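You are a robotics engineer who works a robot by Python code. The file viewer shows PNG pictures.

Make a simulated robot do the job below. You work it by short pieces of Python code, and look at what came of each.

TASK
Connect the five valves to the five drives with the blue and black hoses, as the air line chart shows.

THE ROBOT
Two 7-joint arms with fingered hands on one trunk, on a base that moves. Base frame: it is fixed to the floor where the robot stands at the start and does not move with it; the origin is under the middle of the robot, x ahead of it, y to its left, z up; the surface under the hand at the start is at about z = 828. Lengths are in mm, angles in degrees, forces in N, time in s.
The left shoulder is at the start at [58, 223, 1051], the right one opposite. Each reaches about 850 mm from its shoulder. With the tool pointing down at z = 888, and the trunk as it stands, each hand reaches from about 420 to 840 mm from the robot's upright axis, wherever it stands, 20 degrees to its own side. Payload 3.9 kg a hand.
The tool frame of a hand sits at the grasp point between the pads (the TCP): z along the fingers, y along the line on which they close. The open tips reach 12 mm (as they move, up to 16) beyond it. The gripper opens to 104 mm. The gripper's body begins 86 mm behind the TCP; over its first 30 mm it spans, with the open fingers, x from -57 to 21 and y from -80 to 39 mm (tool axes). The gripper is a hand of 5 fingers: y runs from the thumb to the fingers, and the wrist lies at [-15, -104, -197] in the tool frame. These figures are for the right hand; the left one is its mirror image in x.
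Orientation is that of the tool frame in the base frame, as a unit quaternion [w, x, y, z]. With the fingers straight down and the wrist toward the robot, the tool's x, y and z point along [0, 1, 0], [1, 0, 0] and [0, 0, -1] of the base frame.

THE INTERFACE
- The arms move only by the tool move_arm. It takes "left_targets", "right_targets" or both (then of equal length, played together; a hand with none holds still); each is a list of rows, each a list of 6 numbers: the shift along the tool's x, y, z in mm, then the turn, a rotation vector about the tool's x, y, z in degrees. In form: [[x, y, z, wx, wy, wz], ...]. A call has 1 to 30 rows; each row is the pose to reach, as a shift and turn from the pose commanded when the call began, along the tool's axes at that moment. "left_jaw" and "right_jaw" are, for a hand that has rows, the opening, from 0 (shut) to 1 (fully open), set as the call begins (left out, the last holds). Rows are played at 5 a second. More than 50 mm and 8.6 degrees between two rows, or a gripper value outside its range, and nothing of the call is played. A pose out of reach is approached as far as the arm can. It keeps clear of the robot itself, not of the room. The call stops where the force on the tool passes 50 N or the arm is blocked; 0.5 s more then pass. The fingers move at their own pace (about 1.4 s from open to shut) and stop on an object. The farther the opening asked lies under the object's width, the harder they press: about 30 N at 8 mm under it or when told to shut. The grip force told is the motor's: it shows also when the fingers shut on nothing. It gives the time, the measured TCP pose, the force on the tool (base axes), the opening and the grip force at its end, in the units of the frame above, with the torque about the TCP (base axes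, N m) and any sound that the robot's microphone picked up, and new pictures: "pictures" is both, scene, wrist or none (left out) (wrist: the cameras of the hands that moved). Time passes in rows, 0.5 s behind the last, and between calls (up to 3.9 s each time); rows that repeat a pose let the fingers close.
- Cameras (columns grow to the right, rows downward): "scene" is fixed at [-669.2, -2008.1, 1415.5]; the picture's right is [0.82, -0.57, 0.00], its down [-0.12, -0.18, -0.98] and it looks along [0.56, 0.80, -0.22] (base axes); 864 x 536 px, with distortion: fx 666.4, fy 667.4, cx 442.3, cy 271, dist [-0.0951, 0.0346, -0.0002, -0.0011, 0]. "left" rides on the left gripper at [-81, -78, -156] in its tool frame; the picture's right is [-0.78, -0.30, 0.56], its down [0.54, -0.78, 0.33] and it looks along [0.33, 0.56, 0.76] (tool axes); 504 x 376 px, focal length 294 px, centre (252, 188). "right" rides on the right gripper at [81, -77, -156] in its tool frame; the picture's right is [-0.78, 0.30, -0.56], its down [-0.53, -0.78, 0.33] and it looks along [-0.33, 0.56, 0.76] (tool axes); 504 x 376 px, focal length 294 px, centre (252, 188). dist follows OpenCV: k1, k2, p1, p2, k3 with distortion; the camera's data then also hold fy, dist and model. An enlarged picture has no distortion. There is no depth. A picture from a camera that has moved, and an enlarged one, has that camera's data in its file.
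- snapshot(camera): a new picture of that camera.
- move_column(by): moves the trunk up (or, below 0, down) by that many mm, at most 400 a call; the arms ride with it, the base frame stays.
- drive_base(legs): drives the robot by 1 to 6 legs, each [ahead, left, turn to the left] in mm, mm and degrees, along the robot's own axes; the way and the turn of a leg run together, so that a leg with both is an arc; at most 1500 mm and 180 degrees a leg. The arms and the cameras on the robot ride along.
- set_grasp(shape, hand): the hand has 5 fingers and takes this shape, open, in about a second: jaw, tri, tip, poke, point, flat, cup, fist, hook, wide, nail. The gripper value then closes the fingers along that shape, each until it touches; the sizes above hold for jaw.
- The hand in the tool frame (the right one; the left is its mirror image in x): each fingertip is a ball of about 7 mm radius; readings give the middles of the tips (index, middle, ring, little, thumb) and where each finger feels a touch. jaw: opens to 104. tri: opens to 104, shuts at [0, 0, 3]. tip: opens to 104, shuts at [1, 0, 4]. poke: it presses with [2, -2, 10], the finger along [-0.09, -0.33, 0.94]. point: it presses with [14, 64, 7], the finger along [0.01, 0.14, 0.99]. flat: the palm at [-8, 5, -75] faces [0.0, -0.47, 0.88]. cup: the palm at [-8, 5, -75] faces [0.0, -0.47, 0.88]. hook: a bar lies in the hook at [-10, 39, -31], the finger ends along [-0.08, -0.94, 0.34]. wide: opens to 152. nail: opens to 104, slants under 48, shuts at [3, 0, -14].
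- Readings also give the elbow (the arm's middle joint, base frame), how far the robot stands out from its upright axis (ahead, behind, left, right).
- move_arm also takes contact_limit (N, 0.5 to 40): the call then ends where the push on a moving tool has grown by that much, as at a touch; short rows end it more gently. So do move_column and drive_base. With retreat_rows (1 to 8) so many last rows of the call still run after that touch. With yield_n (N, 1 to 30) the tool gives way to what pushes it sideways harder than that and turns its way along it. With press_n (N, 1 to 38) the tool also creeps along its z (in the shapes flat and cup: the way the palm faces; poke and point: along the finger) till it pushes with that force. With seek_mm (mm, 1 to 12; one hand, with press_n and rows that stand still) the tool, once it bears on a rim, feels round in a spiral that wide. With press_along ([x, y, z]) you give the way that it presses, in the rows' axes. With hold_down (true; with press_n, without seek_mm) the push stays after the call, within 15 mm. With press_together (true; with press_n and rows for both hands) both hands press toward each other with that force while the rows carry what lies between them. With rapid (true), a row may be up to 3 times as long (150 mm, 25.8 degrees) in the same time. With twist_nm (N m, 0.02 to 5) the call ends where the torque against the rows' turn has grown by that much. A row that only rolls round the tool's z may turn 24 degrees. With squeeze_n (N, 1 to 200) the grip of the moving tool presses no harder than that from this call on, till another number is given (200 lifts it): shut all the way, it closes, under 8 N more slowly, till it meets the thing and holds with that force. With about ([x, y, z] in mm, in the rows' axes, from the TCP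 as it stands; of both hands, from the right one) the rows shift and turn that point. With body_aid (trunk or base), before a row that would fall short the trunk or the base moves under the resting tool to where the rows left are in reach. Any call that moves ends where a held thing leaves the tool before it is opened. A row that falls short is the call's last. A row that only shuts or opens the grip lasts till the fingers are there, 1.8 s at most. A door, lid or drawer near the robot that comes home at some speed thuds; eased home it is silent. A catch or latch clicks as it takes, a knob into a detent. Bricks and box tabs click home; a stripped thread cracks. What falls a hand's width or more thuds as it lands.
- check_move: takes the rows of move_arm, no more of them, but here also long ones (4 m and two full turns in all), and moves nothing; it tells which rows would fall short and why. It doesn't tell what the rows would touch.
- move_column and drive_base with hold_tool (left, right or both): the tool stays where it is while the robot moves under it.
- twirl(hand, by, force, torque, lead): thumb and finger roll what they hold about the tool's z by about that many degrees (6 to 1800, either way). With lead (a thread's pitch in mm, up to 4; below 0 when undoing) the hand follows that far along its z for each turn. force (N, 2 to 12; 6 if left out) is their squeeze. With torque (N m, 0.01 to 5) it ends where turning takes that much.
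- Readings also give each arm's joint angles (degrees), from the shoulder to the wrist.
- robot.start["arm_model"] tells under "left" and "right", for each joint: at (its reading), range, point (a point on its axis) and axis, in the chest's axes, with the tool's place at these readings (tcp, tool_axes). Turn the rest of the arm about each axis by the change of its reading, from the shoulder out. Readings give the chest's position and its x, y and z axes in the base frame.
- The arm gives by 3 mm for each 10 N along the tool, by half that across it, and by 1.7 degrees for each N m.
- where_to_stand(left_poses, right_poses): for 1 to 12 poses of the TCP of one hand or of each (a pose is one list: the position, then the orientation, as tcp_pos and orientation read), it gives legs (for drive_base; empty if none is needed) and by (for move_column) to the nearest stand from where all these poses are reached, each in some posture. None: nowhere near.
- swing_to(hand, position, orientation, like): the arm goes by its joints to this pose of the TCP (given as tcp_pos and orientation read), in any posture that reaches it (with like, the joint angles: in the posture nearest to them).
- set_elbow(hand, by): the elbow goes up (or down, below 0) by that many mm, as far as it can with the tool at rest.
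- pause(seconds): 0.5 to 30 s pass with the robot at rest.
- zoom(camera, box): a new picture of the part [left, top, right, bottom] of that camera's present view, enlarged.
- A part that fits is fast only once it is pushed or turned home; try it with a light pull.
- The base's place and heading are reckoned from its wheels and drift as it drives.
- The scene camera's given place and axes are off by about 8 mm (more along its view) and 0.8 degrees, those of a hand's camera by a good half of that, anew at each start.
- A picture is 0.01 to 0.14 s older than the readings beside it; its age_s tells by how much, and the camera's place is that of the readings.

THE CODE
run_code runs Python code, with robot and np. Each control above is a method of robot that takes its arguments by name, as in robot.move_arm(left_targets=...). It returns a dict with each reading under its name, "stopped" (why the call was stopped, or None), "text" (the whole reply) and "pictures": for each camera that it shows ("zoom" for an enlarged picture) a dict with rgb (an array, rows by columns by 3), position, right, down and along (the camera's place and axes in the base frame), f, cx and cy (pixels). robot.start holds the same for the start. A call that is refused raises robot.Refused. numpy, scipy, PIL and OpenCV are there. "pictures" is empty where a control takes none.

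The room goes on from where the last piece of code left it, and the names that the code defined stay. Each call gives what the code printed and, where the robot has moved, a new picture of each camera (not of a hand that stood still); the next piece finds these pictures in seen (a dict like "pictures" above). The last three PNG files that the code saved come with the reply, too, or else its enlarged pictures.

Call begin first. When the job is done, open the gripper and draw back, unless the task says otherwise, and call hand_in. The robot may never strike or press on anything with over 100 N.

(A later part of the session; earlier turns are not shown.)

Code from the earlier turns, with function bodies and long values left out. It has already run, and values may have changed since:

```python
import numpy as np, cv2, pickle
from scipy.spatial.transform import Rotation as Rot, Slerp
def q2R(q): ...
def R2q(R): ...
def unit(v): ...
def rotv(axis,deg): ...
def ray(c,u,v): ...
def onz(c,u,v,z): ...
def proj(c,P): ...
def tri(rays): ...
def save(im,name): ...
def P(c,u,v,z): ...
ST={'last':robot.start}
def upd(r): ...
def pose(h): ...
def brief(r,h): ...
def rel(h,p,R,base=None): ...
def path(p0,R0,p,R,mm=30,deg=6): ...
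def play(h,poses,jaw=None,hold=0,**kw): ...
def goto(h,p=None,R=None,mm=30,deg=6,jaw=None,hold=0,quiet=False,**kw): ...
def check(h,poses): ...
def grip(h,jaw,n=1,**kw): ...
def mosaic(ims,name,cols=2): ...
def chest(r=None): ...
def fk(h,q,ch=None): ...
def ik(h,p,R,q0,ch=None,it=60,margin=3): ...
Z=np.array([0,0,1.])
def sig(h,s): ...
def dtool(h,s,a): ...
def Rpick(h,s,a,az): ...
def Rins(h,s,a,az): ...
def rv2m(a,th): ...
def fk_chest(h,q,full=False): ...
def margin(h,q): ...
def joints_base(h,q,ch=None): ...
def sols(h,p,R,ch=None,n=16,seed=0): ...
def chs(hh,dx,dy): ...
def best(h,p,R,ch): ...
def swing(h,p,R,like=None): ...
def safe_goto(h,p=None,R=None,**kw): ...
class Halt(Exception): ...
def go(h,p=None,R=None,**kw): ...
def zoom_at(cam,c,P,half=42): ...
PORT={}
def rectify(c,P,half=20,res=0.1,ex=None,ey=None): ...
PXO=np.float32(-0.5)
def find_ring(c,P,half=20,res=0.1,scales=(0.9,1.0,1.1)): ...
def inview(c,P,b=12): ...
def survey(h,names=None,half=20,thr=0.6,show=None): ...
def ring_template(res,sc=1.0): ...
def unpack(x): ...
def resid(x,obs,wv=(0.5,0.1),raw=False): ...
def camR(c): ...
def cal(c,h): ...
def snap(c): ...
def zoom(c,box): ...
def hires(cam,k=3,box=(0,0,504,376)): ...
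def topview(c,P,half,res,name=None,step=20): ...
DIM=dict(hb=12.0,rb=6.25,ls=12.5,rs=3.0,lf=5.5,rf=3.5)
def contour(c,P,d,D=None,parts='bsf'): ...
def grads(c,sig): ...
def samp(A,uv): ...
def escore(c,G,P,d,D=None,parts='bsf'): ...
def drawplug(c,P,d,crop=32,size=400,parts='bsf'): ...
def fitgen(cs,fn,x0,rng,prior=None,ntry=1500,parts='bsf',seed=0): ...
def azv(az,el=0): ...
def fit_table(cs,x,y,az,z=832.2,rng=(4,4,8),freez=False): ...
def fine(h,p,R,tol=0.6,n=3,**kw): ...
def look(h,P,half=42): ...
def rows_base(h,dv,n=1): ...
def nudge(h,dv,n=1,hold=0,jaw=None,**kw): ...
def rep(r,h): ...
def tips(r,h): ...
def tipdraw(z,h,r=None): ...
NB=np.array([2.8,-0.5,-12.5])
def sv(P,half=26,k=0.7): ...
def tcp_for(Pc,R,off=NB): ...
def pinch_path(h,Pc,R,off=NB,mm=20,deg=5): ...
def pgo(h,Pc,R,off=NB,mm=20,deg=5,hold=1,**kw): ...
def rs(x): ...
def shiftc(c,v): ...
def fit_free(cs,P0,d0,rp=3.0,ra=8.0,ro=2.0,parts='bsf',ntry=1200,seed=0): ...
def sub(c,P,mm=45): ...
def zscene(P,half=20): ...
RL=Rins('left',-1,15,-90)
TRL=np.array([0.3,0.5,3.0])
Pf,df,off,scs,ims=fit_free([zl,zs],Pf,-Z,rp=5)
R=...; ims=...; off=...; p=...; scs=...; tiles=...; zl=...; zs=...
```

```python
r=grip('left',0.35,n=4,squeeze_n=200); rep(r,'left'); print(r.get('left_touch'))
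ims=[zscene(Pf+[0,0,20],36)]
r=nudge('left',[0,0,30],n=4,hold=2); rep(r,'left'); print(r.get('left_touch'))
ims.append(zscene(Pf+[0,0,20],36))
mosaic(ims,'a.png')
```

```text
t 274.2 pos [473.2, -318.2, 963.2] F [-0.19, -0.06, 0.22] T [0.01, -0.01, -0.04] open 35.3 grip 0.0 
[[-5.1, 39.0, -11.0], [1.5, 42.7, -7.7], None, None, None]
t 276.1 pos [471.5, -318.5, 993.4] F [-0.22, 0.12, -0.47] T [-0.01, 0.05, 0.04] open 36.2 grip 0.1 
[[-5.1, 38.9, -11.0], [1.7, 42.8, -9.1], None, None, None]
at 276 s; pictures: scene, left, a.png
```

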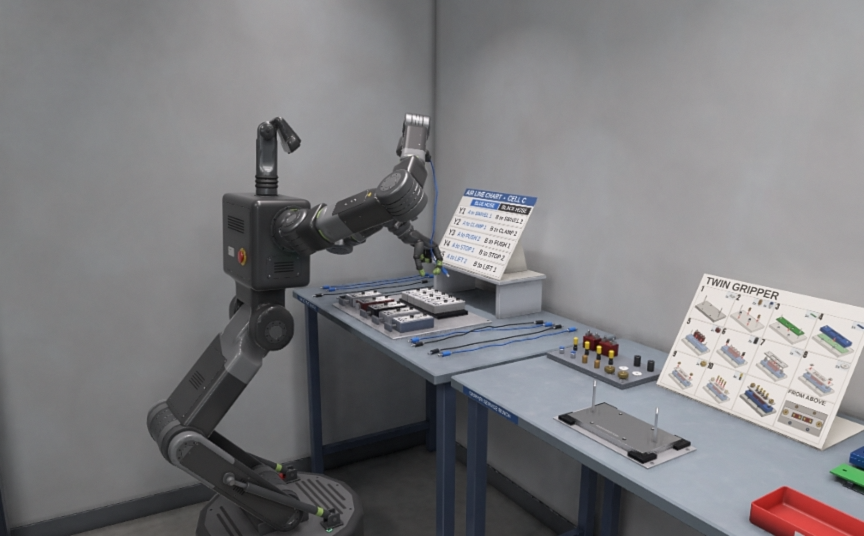

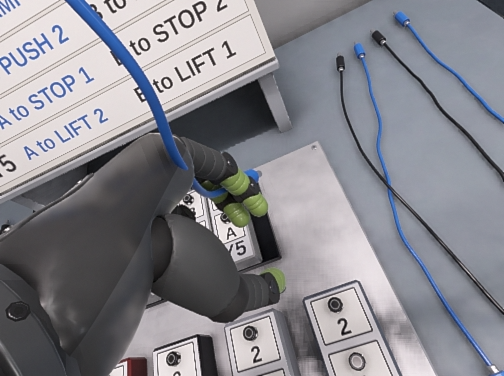

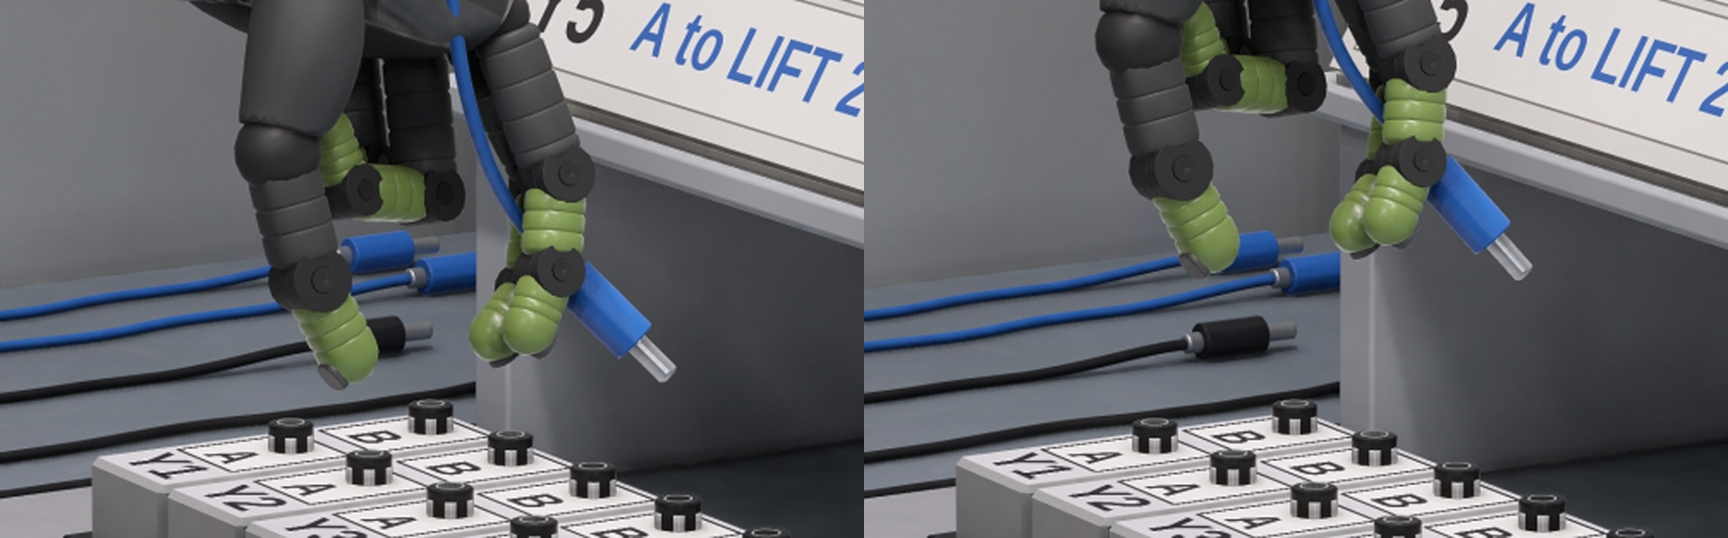

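```python
r=upd(robot.set_grasp(shape='nail',hand='left')); rep(r,'left'); print(r.get('left_touch'))
upd(robot.pause(seconds=1.5))
ims=[zscene(Pf+[0,0,40],50)]
print(ST['last'].get('left_touch'))
mosaic(ims,'a.png',1)
```

```text
t 277.2 pos [473.7, -318.8, 993.5] F [0.3, 0.1, 0.0] T [0.01, -0.01, -0.01] open 97.1 grip 0.0 
None
[[-5.1, 38.9, -11.0], [1.7, 42.8, -9.1], None, None, None]
at 280 s; pictures: scene, left, a.png
```

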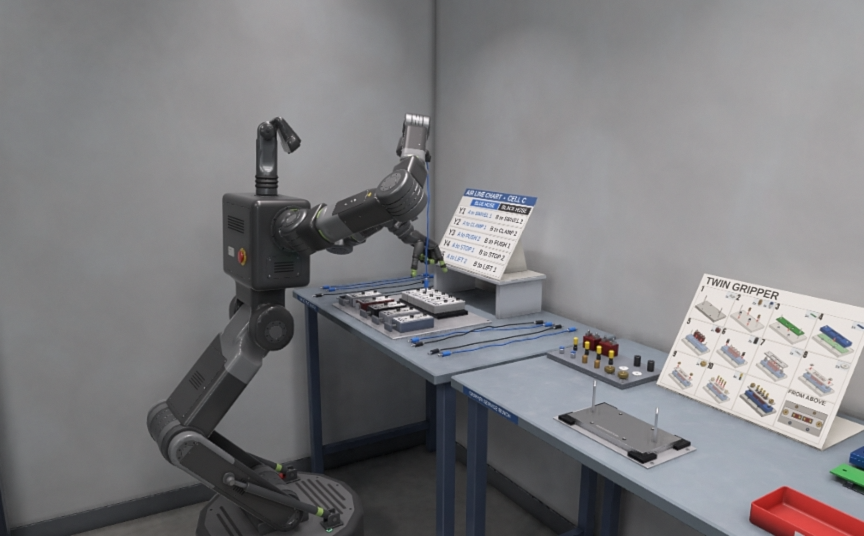

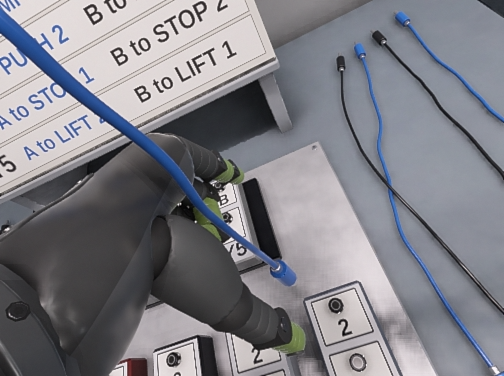

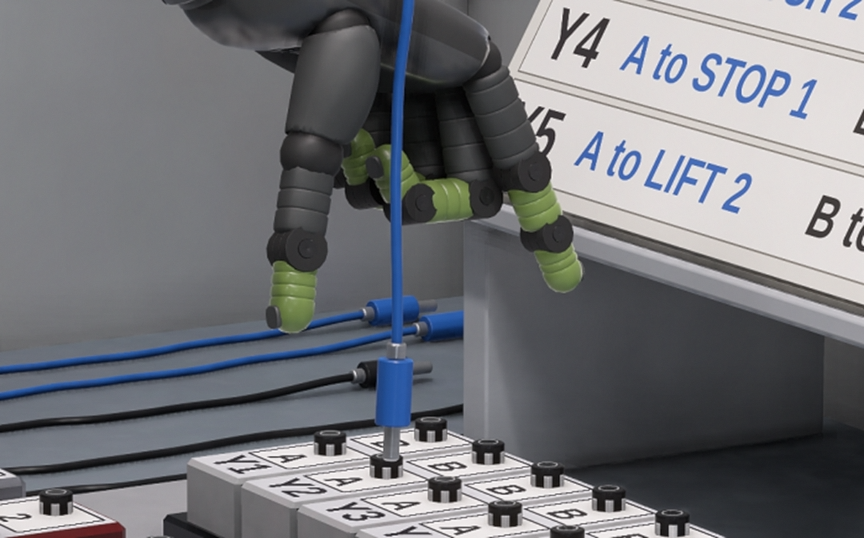

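```python
r=nudge('left',[-10,110,20],n=5); rep(r,'left')
NBL=np.array([-3.0,-1.3,-14.5])
def nout(h,s,a):
    a=np.radians(a); return np.array([-sig(h,s)*np.cos(a),0,np.sin(a)])
AL=57; RL=Rins('left',1,AL,-40); offL=NBL+1.3*nout('left',1,AL)
print(best('left',tcp_for(Pf,RL,offL),RL,None)); print(ST['last']['left_joint angles'])
Pf=np.array([474.,-320,960.5])
pgo('left',Pf+[-40,110,40],Rins('left',1,15,-60),off=offL,jaw=0.33)
pgo('left',Pf-60*azv(-40)+[0,0,5],RL,off=offL)
upd(robot.pause(seconds=1))
zl=look('left',Pf); zs=zscene(Pf)
Pf,df,off,scs,ims=fit_free([zl,zs],Pf,-Z,rp=5); print(Pf,df,off,scs)
mosaic(ims,'a.png',3)
```

```text
t 282.6 pos [464.7, -208.1, 1013.6] F [-0.1, 0.0, -0.9] T [-0.01, 0.02, 0.03] open 98.3 grip 0.0 
 | m  5 [  99   15 -115   94  159   -6 -134] | m 41 [ 86  18 -97  94 -80  18  93]       
[75.5, 17.4, -64.1, 111.6, 43.9, -96.7, 82.9]
t 289.7 pos [436.6, -216.5, 988.8] F [-0.5, -0.1, 0.3] T [-0.01, -0.02, 0.05] open 33.4 grip 0.0 
   J [77.6, 12.1, -62.7, 77.0, 107.2, -94.5, -89.0] elbow [338.8, 105.0, 1090.8]
t 292.3 pos [437.9, -289.1, 958.8] F [-0.4, 0.4, -0.4] T [-0.01, 0.02, -0.04] open 33.4 grip 0.0 
   J [55.1, 22.2, -61.5, 108.5, 71.4, -47.0, -81.8] elbow [272.5, 160.8, 985.2]
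[ 469.89 -316.48  957.73] [-0.03 -0.03 -1.  ] 0.014809498579287352 [0.38, 0.45]
at 293 s; pictures: scene, left, a.png
```

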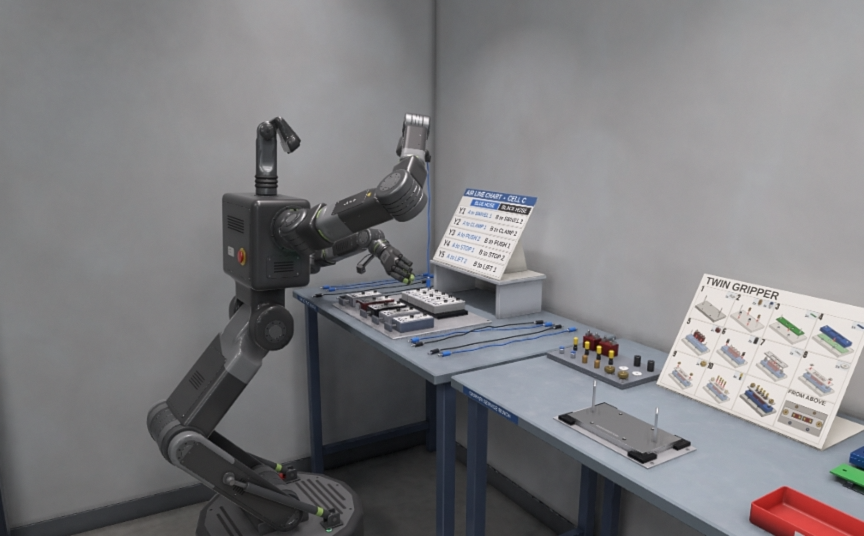

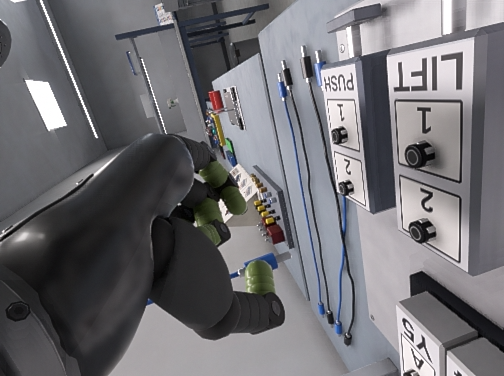

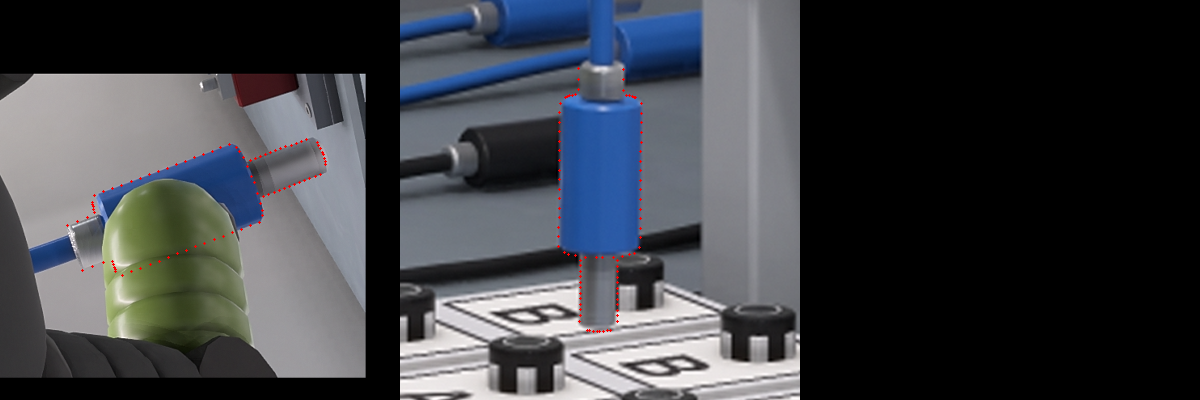

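```python
def inhand(h,Pf,df):
    p,R=pose(h); o=R.T@(Pf-p); d=R.T@df
    print('   in tool',o,d,'a=%.1f'%np.degrees(np.arctan2(abs(d[0]),d[2]))); return o,d
pgo('left',Pf,RL,off=offL,mm=8,hold=3); upd(robot.pause(seconds=1))
zl=look('left',Pf); zs=zscene(Pf)
Pf,df,off,scs,ims=fit_free([zl,zs],Pf,-Z,rp=3); print(Pf,df,off,scs); inhand('left',Pf,df); print(offL); tips(ST['last'],'left')
tiles=list(ims)
p,R=pose('left'); r=nudge('left',Pf-(p+R@offL),n=1,hold=2,jaw=0.18); tips(r,'left')
for f in (5,15,32):
    r=grip('left',0,n=7,squeeze_n=f); rep(r,'left'); tips(r,'left')
    zl=look('left',Pf); zs=zscene(Pf)
    Pf2,df2,off,scs,ims=fit_free([zl,zs],Pf,-Z,rp=3,ra=8); print(df2,off,scs); inhand('left',Pf2,df2); tiles+=ims
    if r['left_opening']<3: break
mosaic(tiles,'a.png',4)
```

```text
t 295.4 pos [477.3, -324.8, 953.2] F [0.42, -0.37, 0.03] T [0.0, -0.03, -0.03] open 33.4 grip 0.0 
   J [57.9, 14.7, -62.0, 95.5, 75.5, -45.8, -88.7] elbow [292.2, 116.6, 987.8]
[ 472.48 -317.57  957.49] [-0.03 -0.03 -1.  ] 0.47592630210016007 [0.59, 0.4]
   in tool [-0.8  -2.73 -9.37] [-0.84  0.04  0.54] a=57.5
[ -2.29  -1.3  -13.41]
   tips [-1.7, 24.3, -13.6] [-2.1, -25.4, -15.1] touch [[-5.1, 38.9, -11.0], [1.7, 42.8, -9.1], None, None, None]
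   tips [-3.2, 13.4, -15.1] [-2.4, -16.7, -15.6] touch None
t 299.8 pos [481.4, -328.5, 952.8] F [-0.19, -0.13, 0.06] T [0.0, 0.01, -0.02] open 7.2 grip 4.8 
   tips [-4.1, 10.2, -13.1] [-3.4, -13.2, -15.0] touch [[-0.8, 4.2, -8.2], None, None, None, [-0.5, -7.5, -8.3]]
[-0.02  0.03 -1.  ] 0.2458774469834972 [0.49, 0.34]
   in tool [-0.46 -2.88 -9.81] [-0.86 -0.01  0.51] a=59.3
t 301.3 pos [481.4, -328.5, 952.8] F [0.12, -0.06, -0.04] T [0.01, 0.0, 0.01] open 5.9 grip 15.2 
   tips [-3.9, 9.0, -13.0] [-3.4, -13.2, -15.0] touch [[-2.1, 3.4, -8.2], None, None, None, [-1.2, -8.2, -8.0]]
[-0.03  0.01 -1.  ] 0.34970199269435026 [0.49, 0.36]
   in tool [-0.47 -2.9  -9.62] [-0.86  0.01  0.51] a=59.1
t 302.8 pos [481.4, -328.5, 952.8] F [-0.05, 0.17, 0.02] T [0.01, -0.04, 0.01] open 2.9 grip 29.4 
   tips [-3.7, 8.9, -11.7] [-1.4, -13.0, -13.7] touch [[-0.8, 4.7, -6.6], None, None, None, [-0.5, -7.9, -7.0]]
[-0.03  0.02 -1.  ] 0.03871098782475661 [0.46, 0.35]
   in tool [-0.03 -2.96 -8.9 ] [-0.86 -0.    0.51] a=59.4
at 303 s; pictures: scene, left, a.png
```

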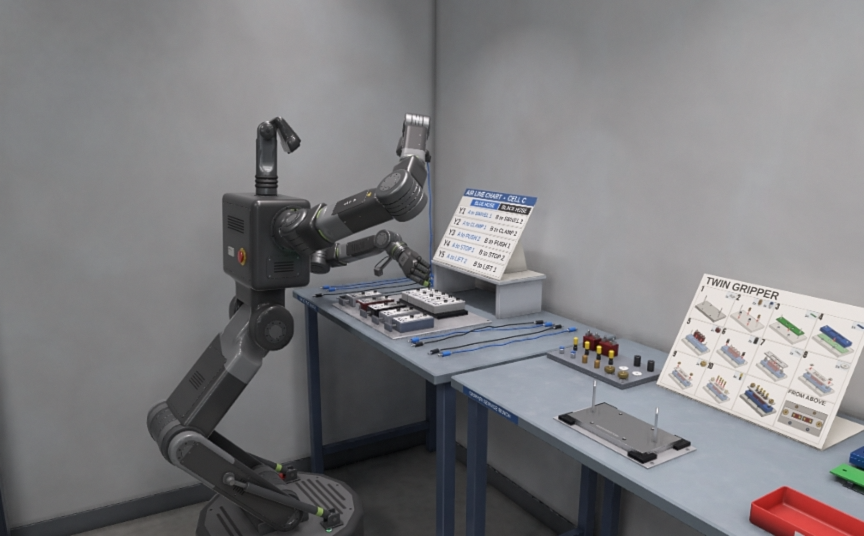

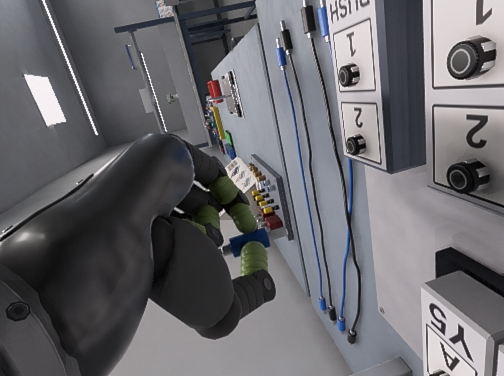

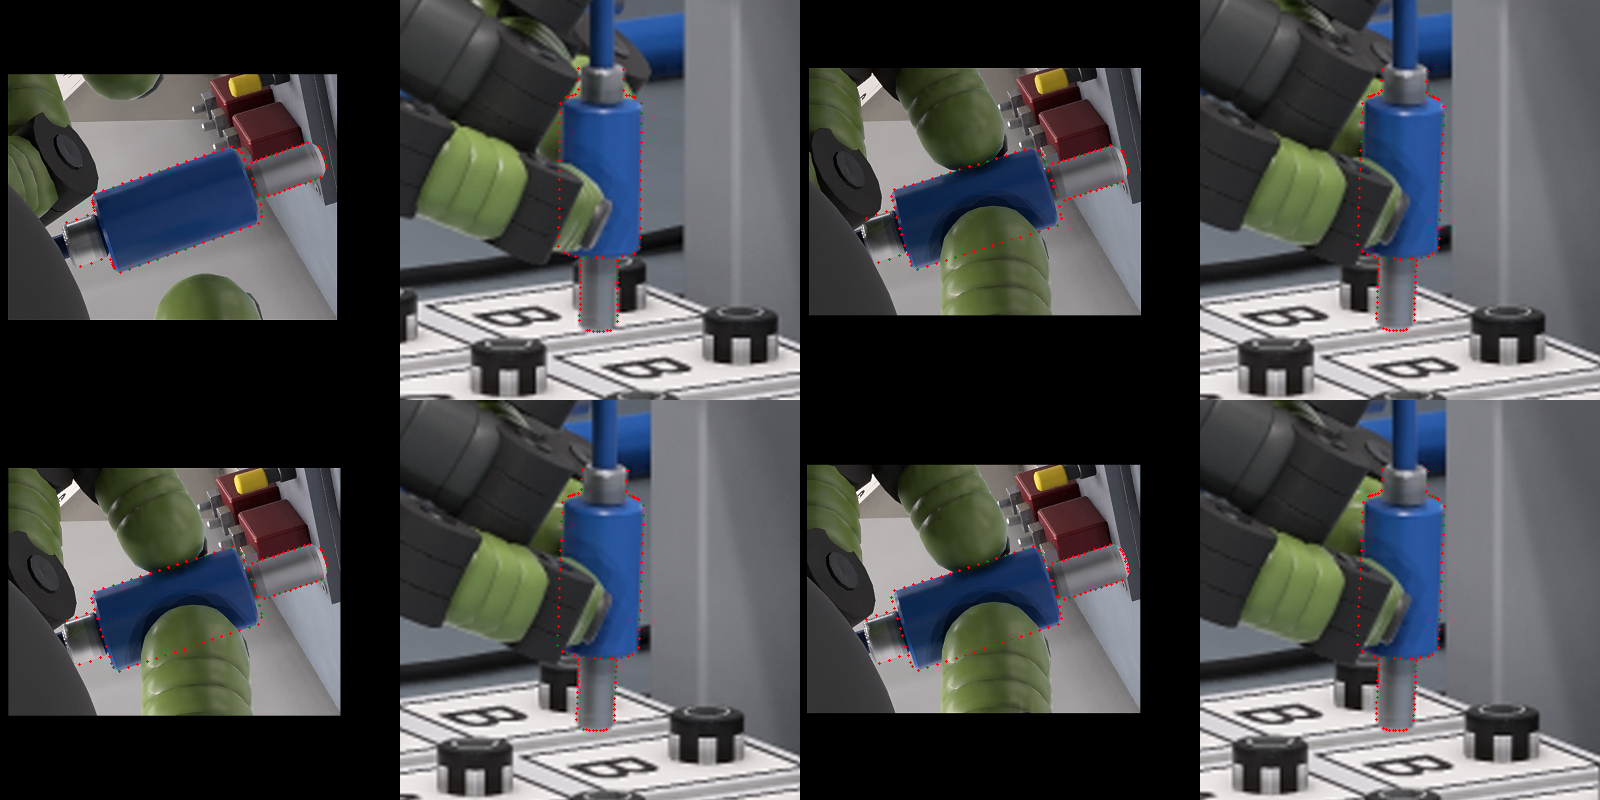

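```python
r=grip('left',0,n=4,squeeze_n=20); rep(r,'left'); tips(r,'left')
GR={'left':(np.array([-0.3,-2.9,-9.3]),unit([-0.86,0,0.51])),'right':(NB.copy(),dtool('right',1,64))}
def Rup(h,az,d=None):
    d=GR[h][1] if d is None else d
    s=np.sign(d[0])*(1 if h=='right' else -1); a=np.degrees(np.arctan2(abs(d[0]),d[2]))
    R=Rins(h,s,a,az); w=R@d; ax=np.cross(w,-Z)
    return R if np.linalg.norm(ax)<1e-6 else rotv(ax,np.degrees(np.arcsin(np.linalg.norm(ax))))@R
TIPL=DIM['hb']+DIM['ls']
pgo('right',[440,-350,1250],Rins('right',1,64,20))
pgo('left',PORT['A5']+[-20,-10,70],Rup('left',-45),off=GR['left'][0],mm=12)
pgo('right',[450,-370,1120],Rins('right',1,64,15))
pgo('left',PORT['A5']+[0,0,TIPL+8],Rup('left',-45),off=GR['left'][0],mm=8,hold=3)
save(zoom('scene',[350,190,530,340])['rgb'],'b.png')
```

```text
t 303.8 pos [481.4, -328.5, 952.8] F [-0.28, 0.03, 0.35] T [-0.03, 0.0, 0.0] open 3.4 grip 20.9 
   tips [-3.7, 8.9, -11.7] [-1.4, -13.0, -13.7] touch [[-1.8, 4.1, -7.5], None, None, None, [-1.1, -8.0, -6.6]]
t 305.8 pos [451.9, -343.7, 1247.1] F [-0.7, -0.2, -1.3] T [-0.02, 0.0, -0.03] open 4.7 grip 13.2 
   J [125.1, 71.3, -91.7, 115.9, 128.4, -43.2, -89.0] elbow [129.9, -695.0, 1233.2]
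t 307.8 pos [556.2, -285.3, 944.0] F [0.0, -0.2, -0.6] T [-0.09, -0.05, 0.01] open 3.3 grip 19.9 
   J [59.3, 12.9, -54.2, 74.9, 96.7, -54.3, -120.7] elbow [301.8, 109.5, 996.4]
t 309.6 pos [463.0, -367.6, 1118.2] F [-0.5, -0.1, -0.3] T [0.03, -0.01, -0.01] open 4.8 grip 13.6 
   J [109.1, 79.6, -97.1, 124.9, 117.6, -27.8, -94.9] elbow [98.8, -712.6, 1186.2]
t 314.3 pos [575.5, -275.0, 905.4] F [0.1, 0.0, 0.49] T [0.02, 0.02, 0.01] open 3.7 grip 20.3 
   J [57.8, 11.2, -53.7, 66.3, 100.3, -54.9, -130.5] elbow [295.2, 99.5, 992.8]
at 315 s; pictures: scene, right, left, b.png
```

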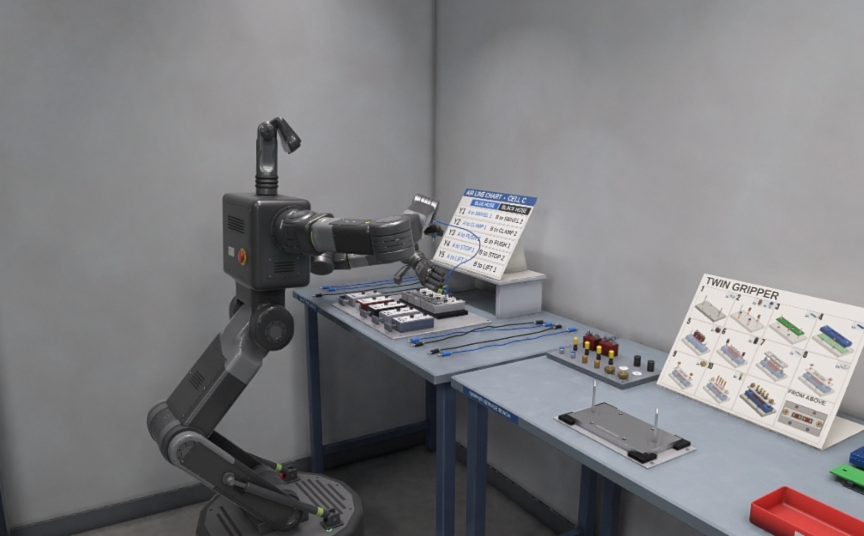

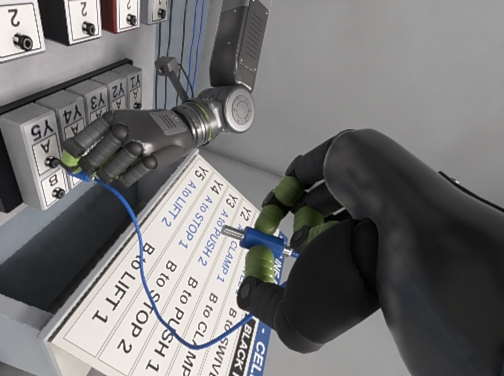

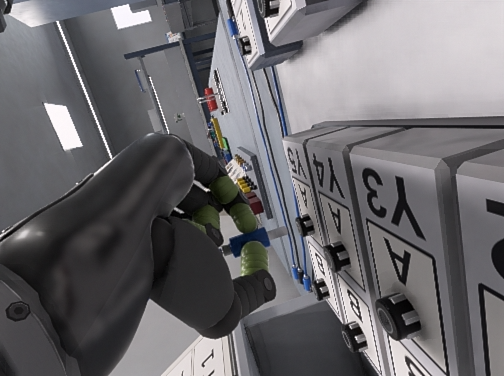

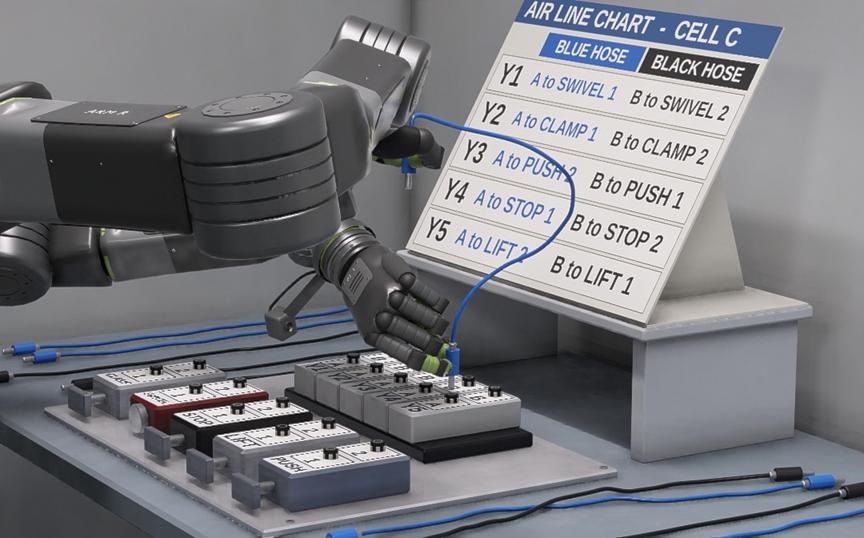

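```python
def plugpose(h):
    p,R=pose(h); return p+R@GR[h][0],R@GR[h][1]
upd(robot.pause(seconds=0.5))
Pf,df=plugpose('left'); Pm=(Pf+PORT['A5'])/2
zl=look('left',Pm,55); zs=zscene(Pm); zr=look('right',Pm,42)
Pf,df,off,scs,ims=fit_free([zl,zs],Pf,df,rp=3); print(Pf,df,off,scs,'tip',Pf+TIPL*df-PORT['A5']); inhand('left',Pf,df)
def portdraw(z,n,k=2):
    im=cv2.resize(z['rgb'],None,fx=k,fy=k,interpolation=cv2.INTER_CUBIC); th=np.linspace(0,2*np.pi,28)
    for r_,dz in ((3.9,0),(6.9,-0.5),(6.9,-4.5)):
        for u in proj(z,PORT[n]+np.c_[r_*np.cos(th),r_*np.sin(th),0*th+dz]): cv2.circle(im,(int(u[0]*k),int(u[1]*k)),1,(255,0,0),-1)
    u=proj(z,PORT[n])*k; h_=250; x0=max(0,int(u[0])-h_);y0=max(0,int(u[1])-h_)
    return im[y0:y0+2*h_,x0:x0+2*h_]
mosaic([portdraw(zl,'A5'),portdraw(zs,'A5'),portdraw(zr,'A5')],'a.png',3); mosaic(ims,'b.png')
```

```text
[ 572.63 -268.05  911.01] [-0.02  0.03 -1.  ] -0.637099853378416 [0.44, 0.42] tip [ 0.16 -0.02  7.78]
   in tool [ 1.65 -2.81 -9.16] [-0.88 -0.    0.48] a=61.1
at 315 s; pictures: scene, a.png, b.png
```

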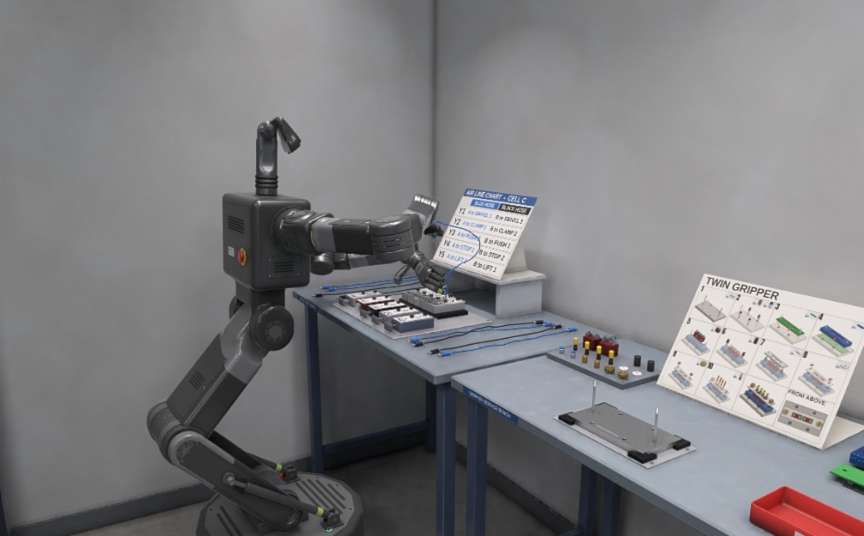

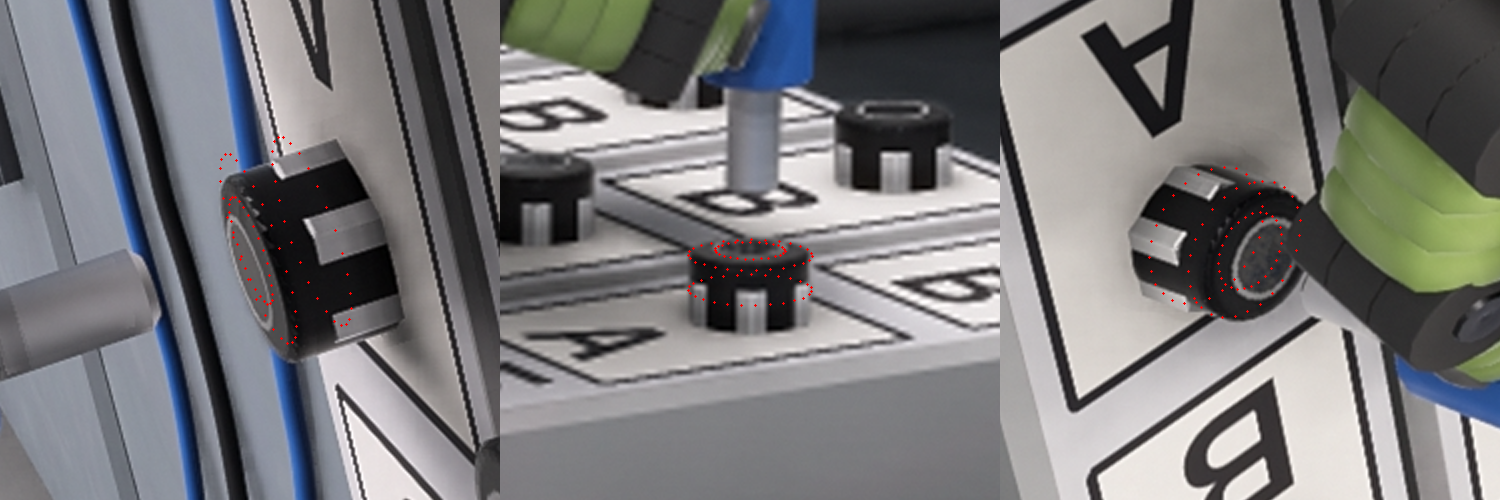

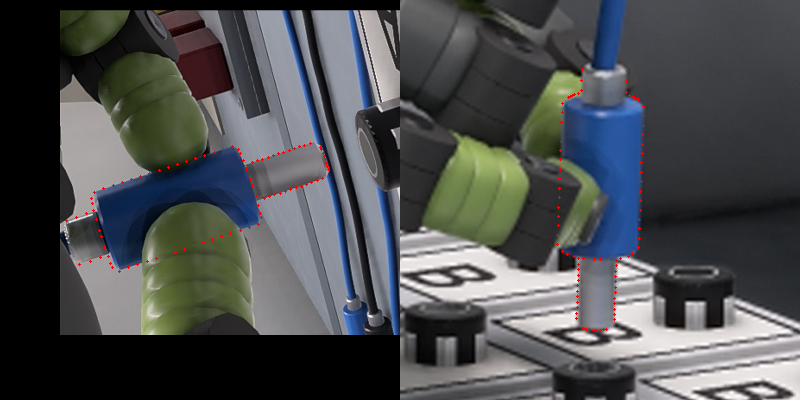

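```python
src12 = r'''
def port_contour(c,P):
    v=c['position']-P; e1=unit([v[0],v[1],0]); e2=np.cross(Z,e1); pts=[];nr=[];w=[]
    el=np.arcsin(v[2]/np.linalg.norm(v))
    for sg in (1,-1):
        for z in np.linspace(-1.2,-4.0,7): pts.append(P+sg*6.65*e2+z*Z); nr.append((Z,sg*e2)); w.append(1.0)
    for th in np.radians(np.linspace(100,260,14)):
        o=np.cos(th)*e1+np.sin(th)*e2; pts.append(P+6.45*o-0.3*Z); nr.append((np.cross(Z,o),o+0.5*Z)); w.append(0.7)
    for th in np.radians(np.linspace(0,360,20,endpoint=False)):
        o=np.cos(th)*e1+np.sin(th)*e2; pts.append(P+4.25*o); nr.append((np.cross(Z,o),-o)); w.append(0.7)
    pts=np.array(pts); uv=proj(c,pts)
    t=proj(c,pts+0.05*np.array([a for a,b in nr]))-uv; t/=np.linalg.norm(t,axis=1,keepdims=True)
    n=np.c_[-t[:,1],t[:,0]]; o=proj(c,pts+0.05*np.array([b for a,b in nr]))-uv; n*=np.sign((n*o).sum(1))[:,None]
    return uv+PXO,n,np.array(w)
def anchor(c,P,rng=3.5):
    P=np.array(P,float); uv,n,w=port_contour(c,P); sc=c['f']/((P-c['position'])@c['along'])
    g=np.log(cv2.cvtColor(c['rgb'],cv2.COLOR_RGB2GRAY).astype(np.float32)+30); best=np.zeros(2)
    for mm,R_,st in ((0.3,rng,0.2),(0.15,0.4,0.04)):
        sg=max(0.9,mm*sc); b=cv2.GaussianBlur(g,(0,0),sg); gx=cv2.Sobel(b,cv2.CV_32F,1,0)/8*sg*2.5; gy=cv2.Sobel(b,cv2.CV_32F,0,1)/8*sg*2.5
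        a=np.arange(-R_,R_+st/2,st)*sc; S=np.stack(np.meshgrid(a,a),-1).reshape(-1,2)+best
        U=(uv[None]+S[:,None]).astype(np.float32)
        v=cv2.remap(gx,U[...,0],U[...,1],cv2.INTER_LINEAR)*n[:,0]+cv2.remap(gy,U[...,0],U[...,1],cv2.INTER_LINEAR)*n[:,1]
        f=(np.tanh(v/0.6)*w).sum(1)/w.sum(); k=np.argmax(f); best=S[k]
    u=proj(c,P)+best; o,d=ray(c,*u); Q=o+d*((P-o)@d)
    return shiftc(c,Q-P),float(f[k]),Q-P
def drawboth(c,P,d,Pport,size=450,half=30):
    M0=(P+Pport)/2; u0=proj(c,M0); sc=c['f']/((M0-c['position'])@c['along']); k=size/(2*half*sc)
    up=proj(c,M0+Z)-u0; ang=np.arctan2(up[0],-up[1]); Rm=np.array([[np.cos(ang),np.sin(ang)],[-np.sin(ang),np.cos(ang)]])*k
    M=np.c_[Rm,size/2-Rm@u0]; im=cv2.warpAffine(c['rgb'],M,(size,size),flags=cv2.INTER_CUBIC)
    for uv,col in ((contour(c,P,d)[0],(255,0,0)),(port_contour(c,Pport)[0],(0,255,0))):
        for u in uv:
            w=M@np.r_[u,1]; cv2.circle(im,(int(round(w[0])),int(round(w[1]))),1,col,-1)
    return im
def measure(h,port,others=('scene',),P0=None,d0=None,rp=2.5,ra=6,update=True):
    Pf,df=plugpose(h) if P0 is None else (P0,d0); Pt=PORT[port]; Pm=(Pf+Pt)/2
    cs=[];info=[]
    for k in (h,)+tuple(others):
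        z=zscene(Pm,18) if k=='scene' else look(k,Pm,58 if k==h else 42)
        z2,s,sh=anchor(z,Pt); cs.append(z2); info.append((round(s,2),sh))
    Pf=Pf-info[0][1]
    Pf,df,off,scs,_=fit_free(cs,Pf,df,rp=rp,ra=ra,ro=0.7)
    tip=Pf+TIPL*df-Pt; p,R=pose(h); o=R.T@(Pf+info[0][1]-p); d=R.T@df
    print('  meas tip',tip,'dir',df,'off %.2f'%off,scs,'anch',[(s,np.round(sh,1)) for s,sh in info],'| tool',o,'a=%.1f'%np.degrees(np.arctan2(abs(d[0]),d[2])))
    if update: GR[h]=(o,d)
    return tip,df,[drawboth(c,Pf,df,Pt) for c in cs],scs,[i[0] for i in info]
'''
open('h12.py','w').write(src12); exec(src12)
tip,df,ims,scs,an=measure('left','A5'); mosaic(ims,'a.png')
```

```text
meas tip [-0.94 -1.27  7.06] dir [-0.01  0.03 -1.  ] off 0.30 [0.43, 0.42] anch [(0.35, array([1.4, 0.4, 0.5])), (0.31, array([-0. ,  0.1,  0.1]))] | tool [ 1.95 -2.3  -8.29] a=61.2
at 315 s; pictures: a.png
```

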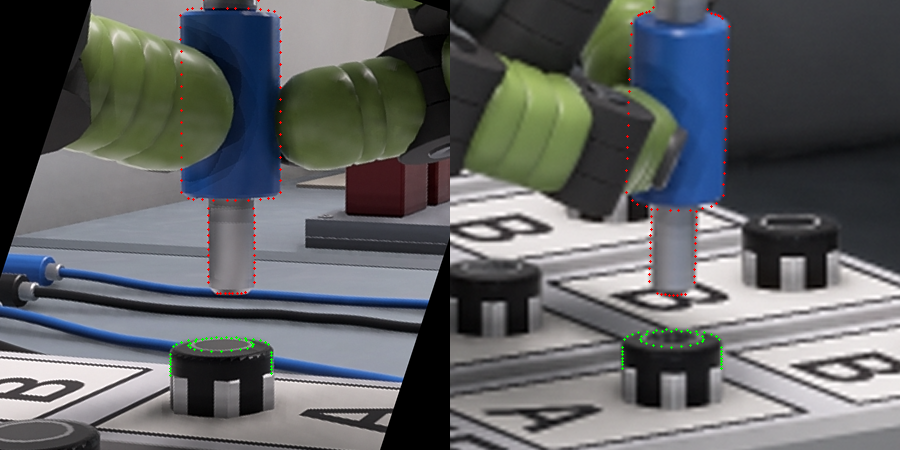

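```python
src13 = r'''
def correct(h,tip,df,height,turn=True,n=1,hold=2,**kw):
    p,R=pose(h); tipw=R@(GR[h][0]+TIPL*GR[h][1])
    ax=np.cross(df,-Z); rv=ax/np.linalg.norm(ax)*np.arcsin(np.linalg.norm(ax)) if turn else np.zeros(3)
    n=max(n,int(np.ceil(np.degrees(np.linalg.norm(rv))/2.5)),1); rows=[]
    for i in range(1,n+1):
        f=i/n; Q=Rot.from_rotvec(rv*f).as_matrix(); dv=f*(np.array([0,0,height])-tip)+tipw-Q@tipw
        rows.append([float(x) for x in np.r_[R.T@dv,np.degrees(R.T@rv*f)]])
    return upd(robot.move_arm(**{h+'_targets':rows+rows[-1:]*hold},**kw))
'''
open('h13.py','w').write(src13); exec(src13)
tiles=[]
r=correct('left',tip,df,3.0); rep(r,'left')
tip,df,ims,scs,an=measure('left','A5'); tiles+=ims
if np.hypot(*tip[:2])>0.35:
    r=correct('left',tip,df,2.0,turn=False); rep(r,'left')
    tip,df,ims,scs,an=measure('left','A5'); tiles+=ims
mosaic(tiles,'a.png',4)
```

```text
t 315.9 pos [576.5, -272.2, 901.1] F [-0.25, 0.13, 0.21] T [-0.01, 0.0, -0.02] open 3.7 grip 20.2 
  meas tip [1.16 0.58 4.06] dir [-0.   -0.02 -1.  ] off -0.67 [0.38, 0.5] anch [(0.2, array([-0.4,  0. , -1.3])), (0.29, array([-0. ,  0. ,  0.1]))] | tool [ 1.05 -1.54 -8.38] a=60.5
t 316.7 pos [575.1, -273.5, 900.1] F [-0.08, 0.41, -0.16] T [-0.02, 0.01, 0.0] open 3.7 grip 20.3 
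  meas tip [-1.41 -1.6   1.72] dir [-0.   -0.02 -1.  ] off -0.56 [0.44, 0.48] anch [(0.21, array([ 1.1,  0.5, -0.4])), (0.3, array([-0. ,  0.1,  0.3]))] | tool [ 0.97 -1.39 -7.59] a=60.5
at 317 s; pictures: scene, left, a.png
```

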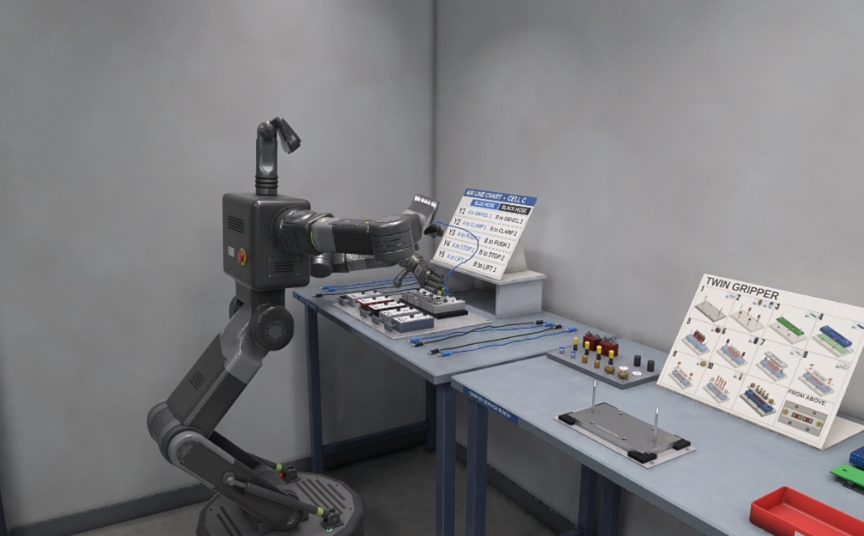

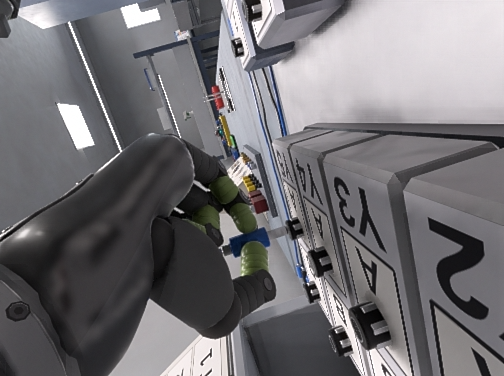

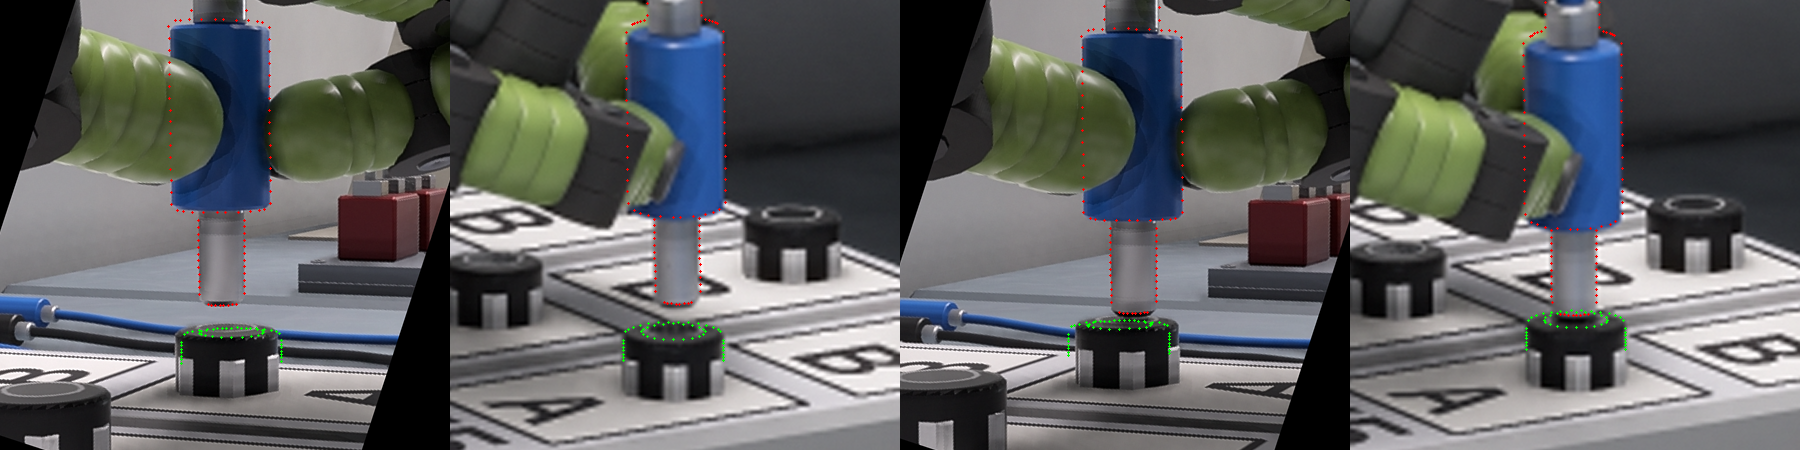

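```python
src14 = r'''
PH=9.0; PN=4.3; BROT=-3.55
def port_render(c,P,ss=3):
    sc=c['f']/((P-c['position'])@c['along']); u0=proj(c,P-4*Z); n=int(14*sc); o=np.floor(u0).astype(int)-n
    T=np.zeros((2*n*ss,2*n*ss),np.float32); M=np.zeros_like(T)
    def poly(pts,val,m=1):
        uv=np.round(((proj(c,np.array(pts))-o)*ss-0.5)*16).astype(np.int32)
        cv2.fillPoly(T,[uv],val,shift=4); cv2.fillPoly(M,[uv],m,shift=4)
    def circ(r,z,a0=0,a1=360,k=40): return [P+r*azv(a)+z*Z for a in np.linspace(a0,a1,k)]
    def hull(pts,val):
        pts=np.array(pts); i=cv2.convexHull(proj(c,pts).astype(np.float32),returnPoints=False)[:,0]; poly(pts[i],val)
    poly(circ(9.5,-PH),0.85)
    v=c['position']-P; av=np.degrees(np.arctan2(v[1],v[0]))
    def corner(a):
        b=[P+6.6*azv(a-13),P+7.35*azv(a),P+6.6*azv(a+13)]; hull([q-PN*Z for q in b]+[q-PH*Z for q in b],0.65)
    cs_=[BROT+60*k for k in range(6)]
    for a in cs_:
        if np.cos(np.radians(a-av))<=0.1: corner(a)
    hull(circ(6.65,-PH)+circ(6.65,-0.6)+circ(6.1,0),0.08)
    for a in cs_:
        if np.cos(np.radians(a-av))>0.1: corner(a)
    poly(circ(6.1,0),0.17); poly(circ(4.2,0),0.5); poly(circ(3.55,0),0.17); poly(circ(3.1,0),0.17,0)
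    T=cv2.resize(T*M,(2*n,2*n),interpolation=cv2.INTER_AREA); M=cv2.resize(M,(2*n,2*n),interpolation=cv2.INTER_AREA)
    Tb=cv2.GaussianBlur(T,(0,0),0.8)/np.maximum(cv2.GaussianBlur(M,(0,0),0.8),1e-3)
    return Tb.astype(np.float32),(M>0.99).astype(np.float32),o,sc
def anchor(c,P,rng=4.0):
    P=np.array(P,float); T,M,o,sc=port_render(c,P); k=int(rng*sc); pad=k+T.shape[0]
    g=cv2.cvtColor(c['rgb'],cv2.COLOR_RGB2GRAY).astype(np.float32)/255; g=cv2.copyMakeBorder(g,pad,pad,pad,pad,cv2.BORDER_REPLICATE)
    x0,y0=o+pad-k; W=g[y0:y0+T.shape[0]+2*k,x0:x0+T.shape[1]+2*k]
    m=cv2.matchTemplate(W,T,cv2.TM_CCOEFF_NORMED,mask=M); m[~np.isfinite(m)]=0
    j,i=np.unravel_index(np.argmax(m[1:-1,1:-1]),(m.shape[0]-2,m.shape[1]-2)); j+=1;i+=1
    pk=lambda a,b,cc: float(np.clip(0.5*(a-cc)/(a-2*b+cc-1e-9),-1,1))
    best=np.array([i-k+pk(*m[j,i-1:i+2]),j-k+pk(*m[j-1:j+2,i])])
    u=proj(c,P)+best; oo,d=ray(c,*u); Q=oo+d*((P-oo)@d)
    return shiftc(c,Q-P),float(m[j,i]),Q-P
'''
open('h14.py','w').write(src14); exec(src14)
tip,df,ims,scs,an=measure('left','A5')
z=look('left',PORT['A5'],42); T,M,o,sc=port_render(z,PORT['A5']); 
mosaic(ims+[cv2.resize(np.dstack([(T*M*255).astype(np.uint8)]*3),(450,450)),cv2.resize(z['rgb'][o[1]:o[1]+T.shape[0],o[0]:o[0]+T.shape[1]],(450,450))],'a.png',4)
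```

```text
meas tip [-0.67 -0.71  0.81] dir [-0.   -0.02 -1.  ] off -0.61 [0.43, 0.47] anch [(0.68, array([0.2, 0. , 0.6])), (0.86, array([0. , 0.3, 0.9]))] | tool [ 0.82 -1.57 -7.97] a=60.5
at 317 s; pictures: a.png
```

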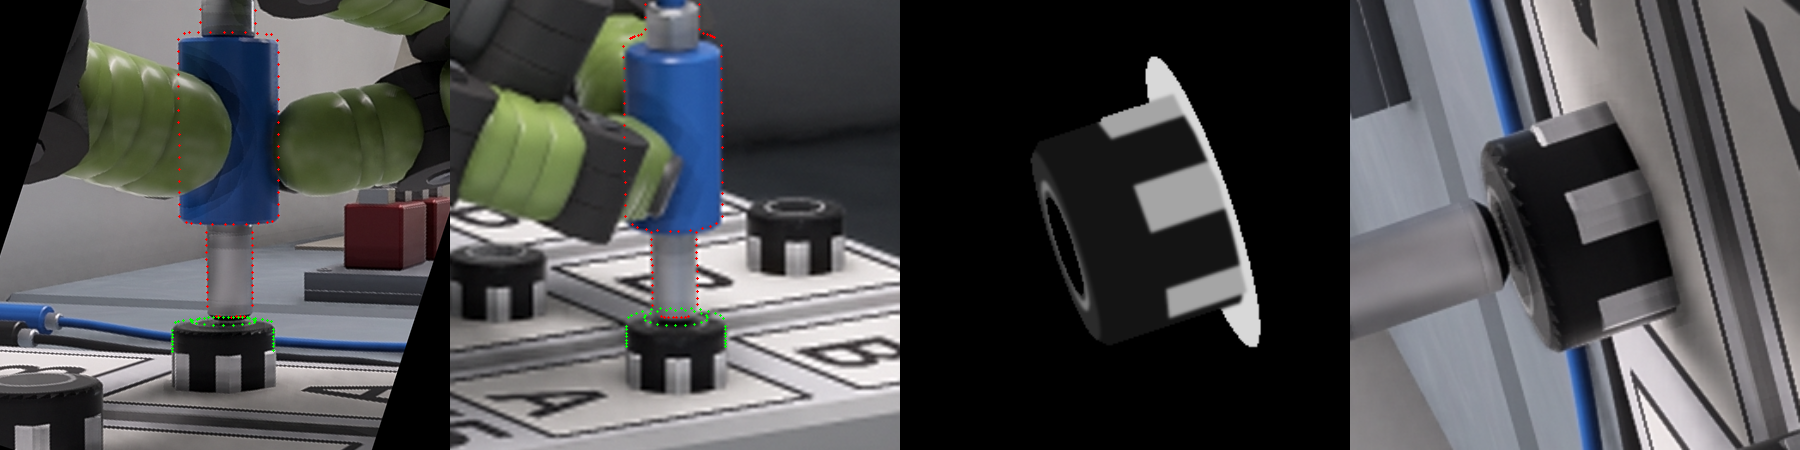

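```python
PH=8.5;PN=3.8; src14=src14.replace('PH=9.0; PN=4.3','PH=8.5; PN=3.8'); open('h14.py','w').write(src14)
r=correct('left',tip,df,1.2,turn=False); rep(r,'left')
tiles=[]
for i in range(4):
    r=nudge('left',[0,0,-2],n=2,hold=2); rep(r,'left'); tips(r,'left')
    Pm=PORT['A5']+[0,0,12]; tiles.append(drawboth(zscene(Pm,18),*plugpose('left'),PORT['A5']))
    if r['left_mean force'][2]>3: break
mosaic(tiles,'a.png',4)
```

```text
t 317.6 pos [575.7, -272.5, 900.4] F [-0.12, 0.06, -0.04] T [0.04, 0.0, -0.02] open 3.7 grip 20.3 
t 318.5 pos [574.8, -272.5, 898.6] F [-0.06, 0.18, 0.64] T [0.01, -0.04, 0.01] open 3.7 grip 19.3 
   tips [-3.7, 8.9, -11.7] [-3.4, -12.8, -14.1] touch [[-3.3, 4.1, -7.6], None, None, None, [-2.5, -8.1, -6.9]]
t 319.4 pos [575.8, -273.1, 897.3] F [0.58, 0.15, 1.18] T [0.0, 0.0, -0.01] open 3.8 grip 20.1 
   tips [-3.7, 8.9, -11.7] [-3.4, -12.8, -14.1] touch [[-1.8, 4.1, -7.6], None, None, None, [-2.2, -7.6, -7.2]]
t 320.5 pos [575.7, -273.0, 894.7] F [1.86, 0.43, 3.05] T [0.04, -0.02, 0.01] open 4.0 grip 20.2 
   tips [-3.7, 8.9, -11.7] [-3.4, -12.8, -14.1] touch [[-1.1, 4.2, -7.5], None, None, None, [-3.4, -7.6, -7.4]]
at 321 s; pictures: scene, left, a.png
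```

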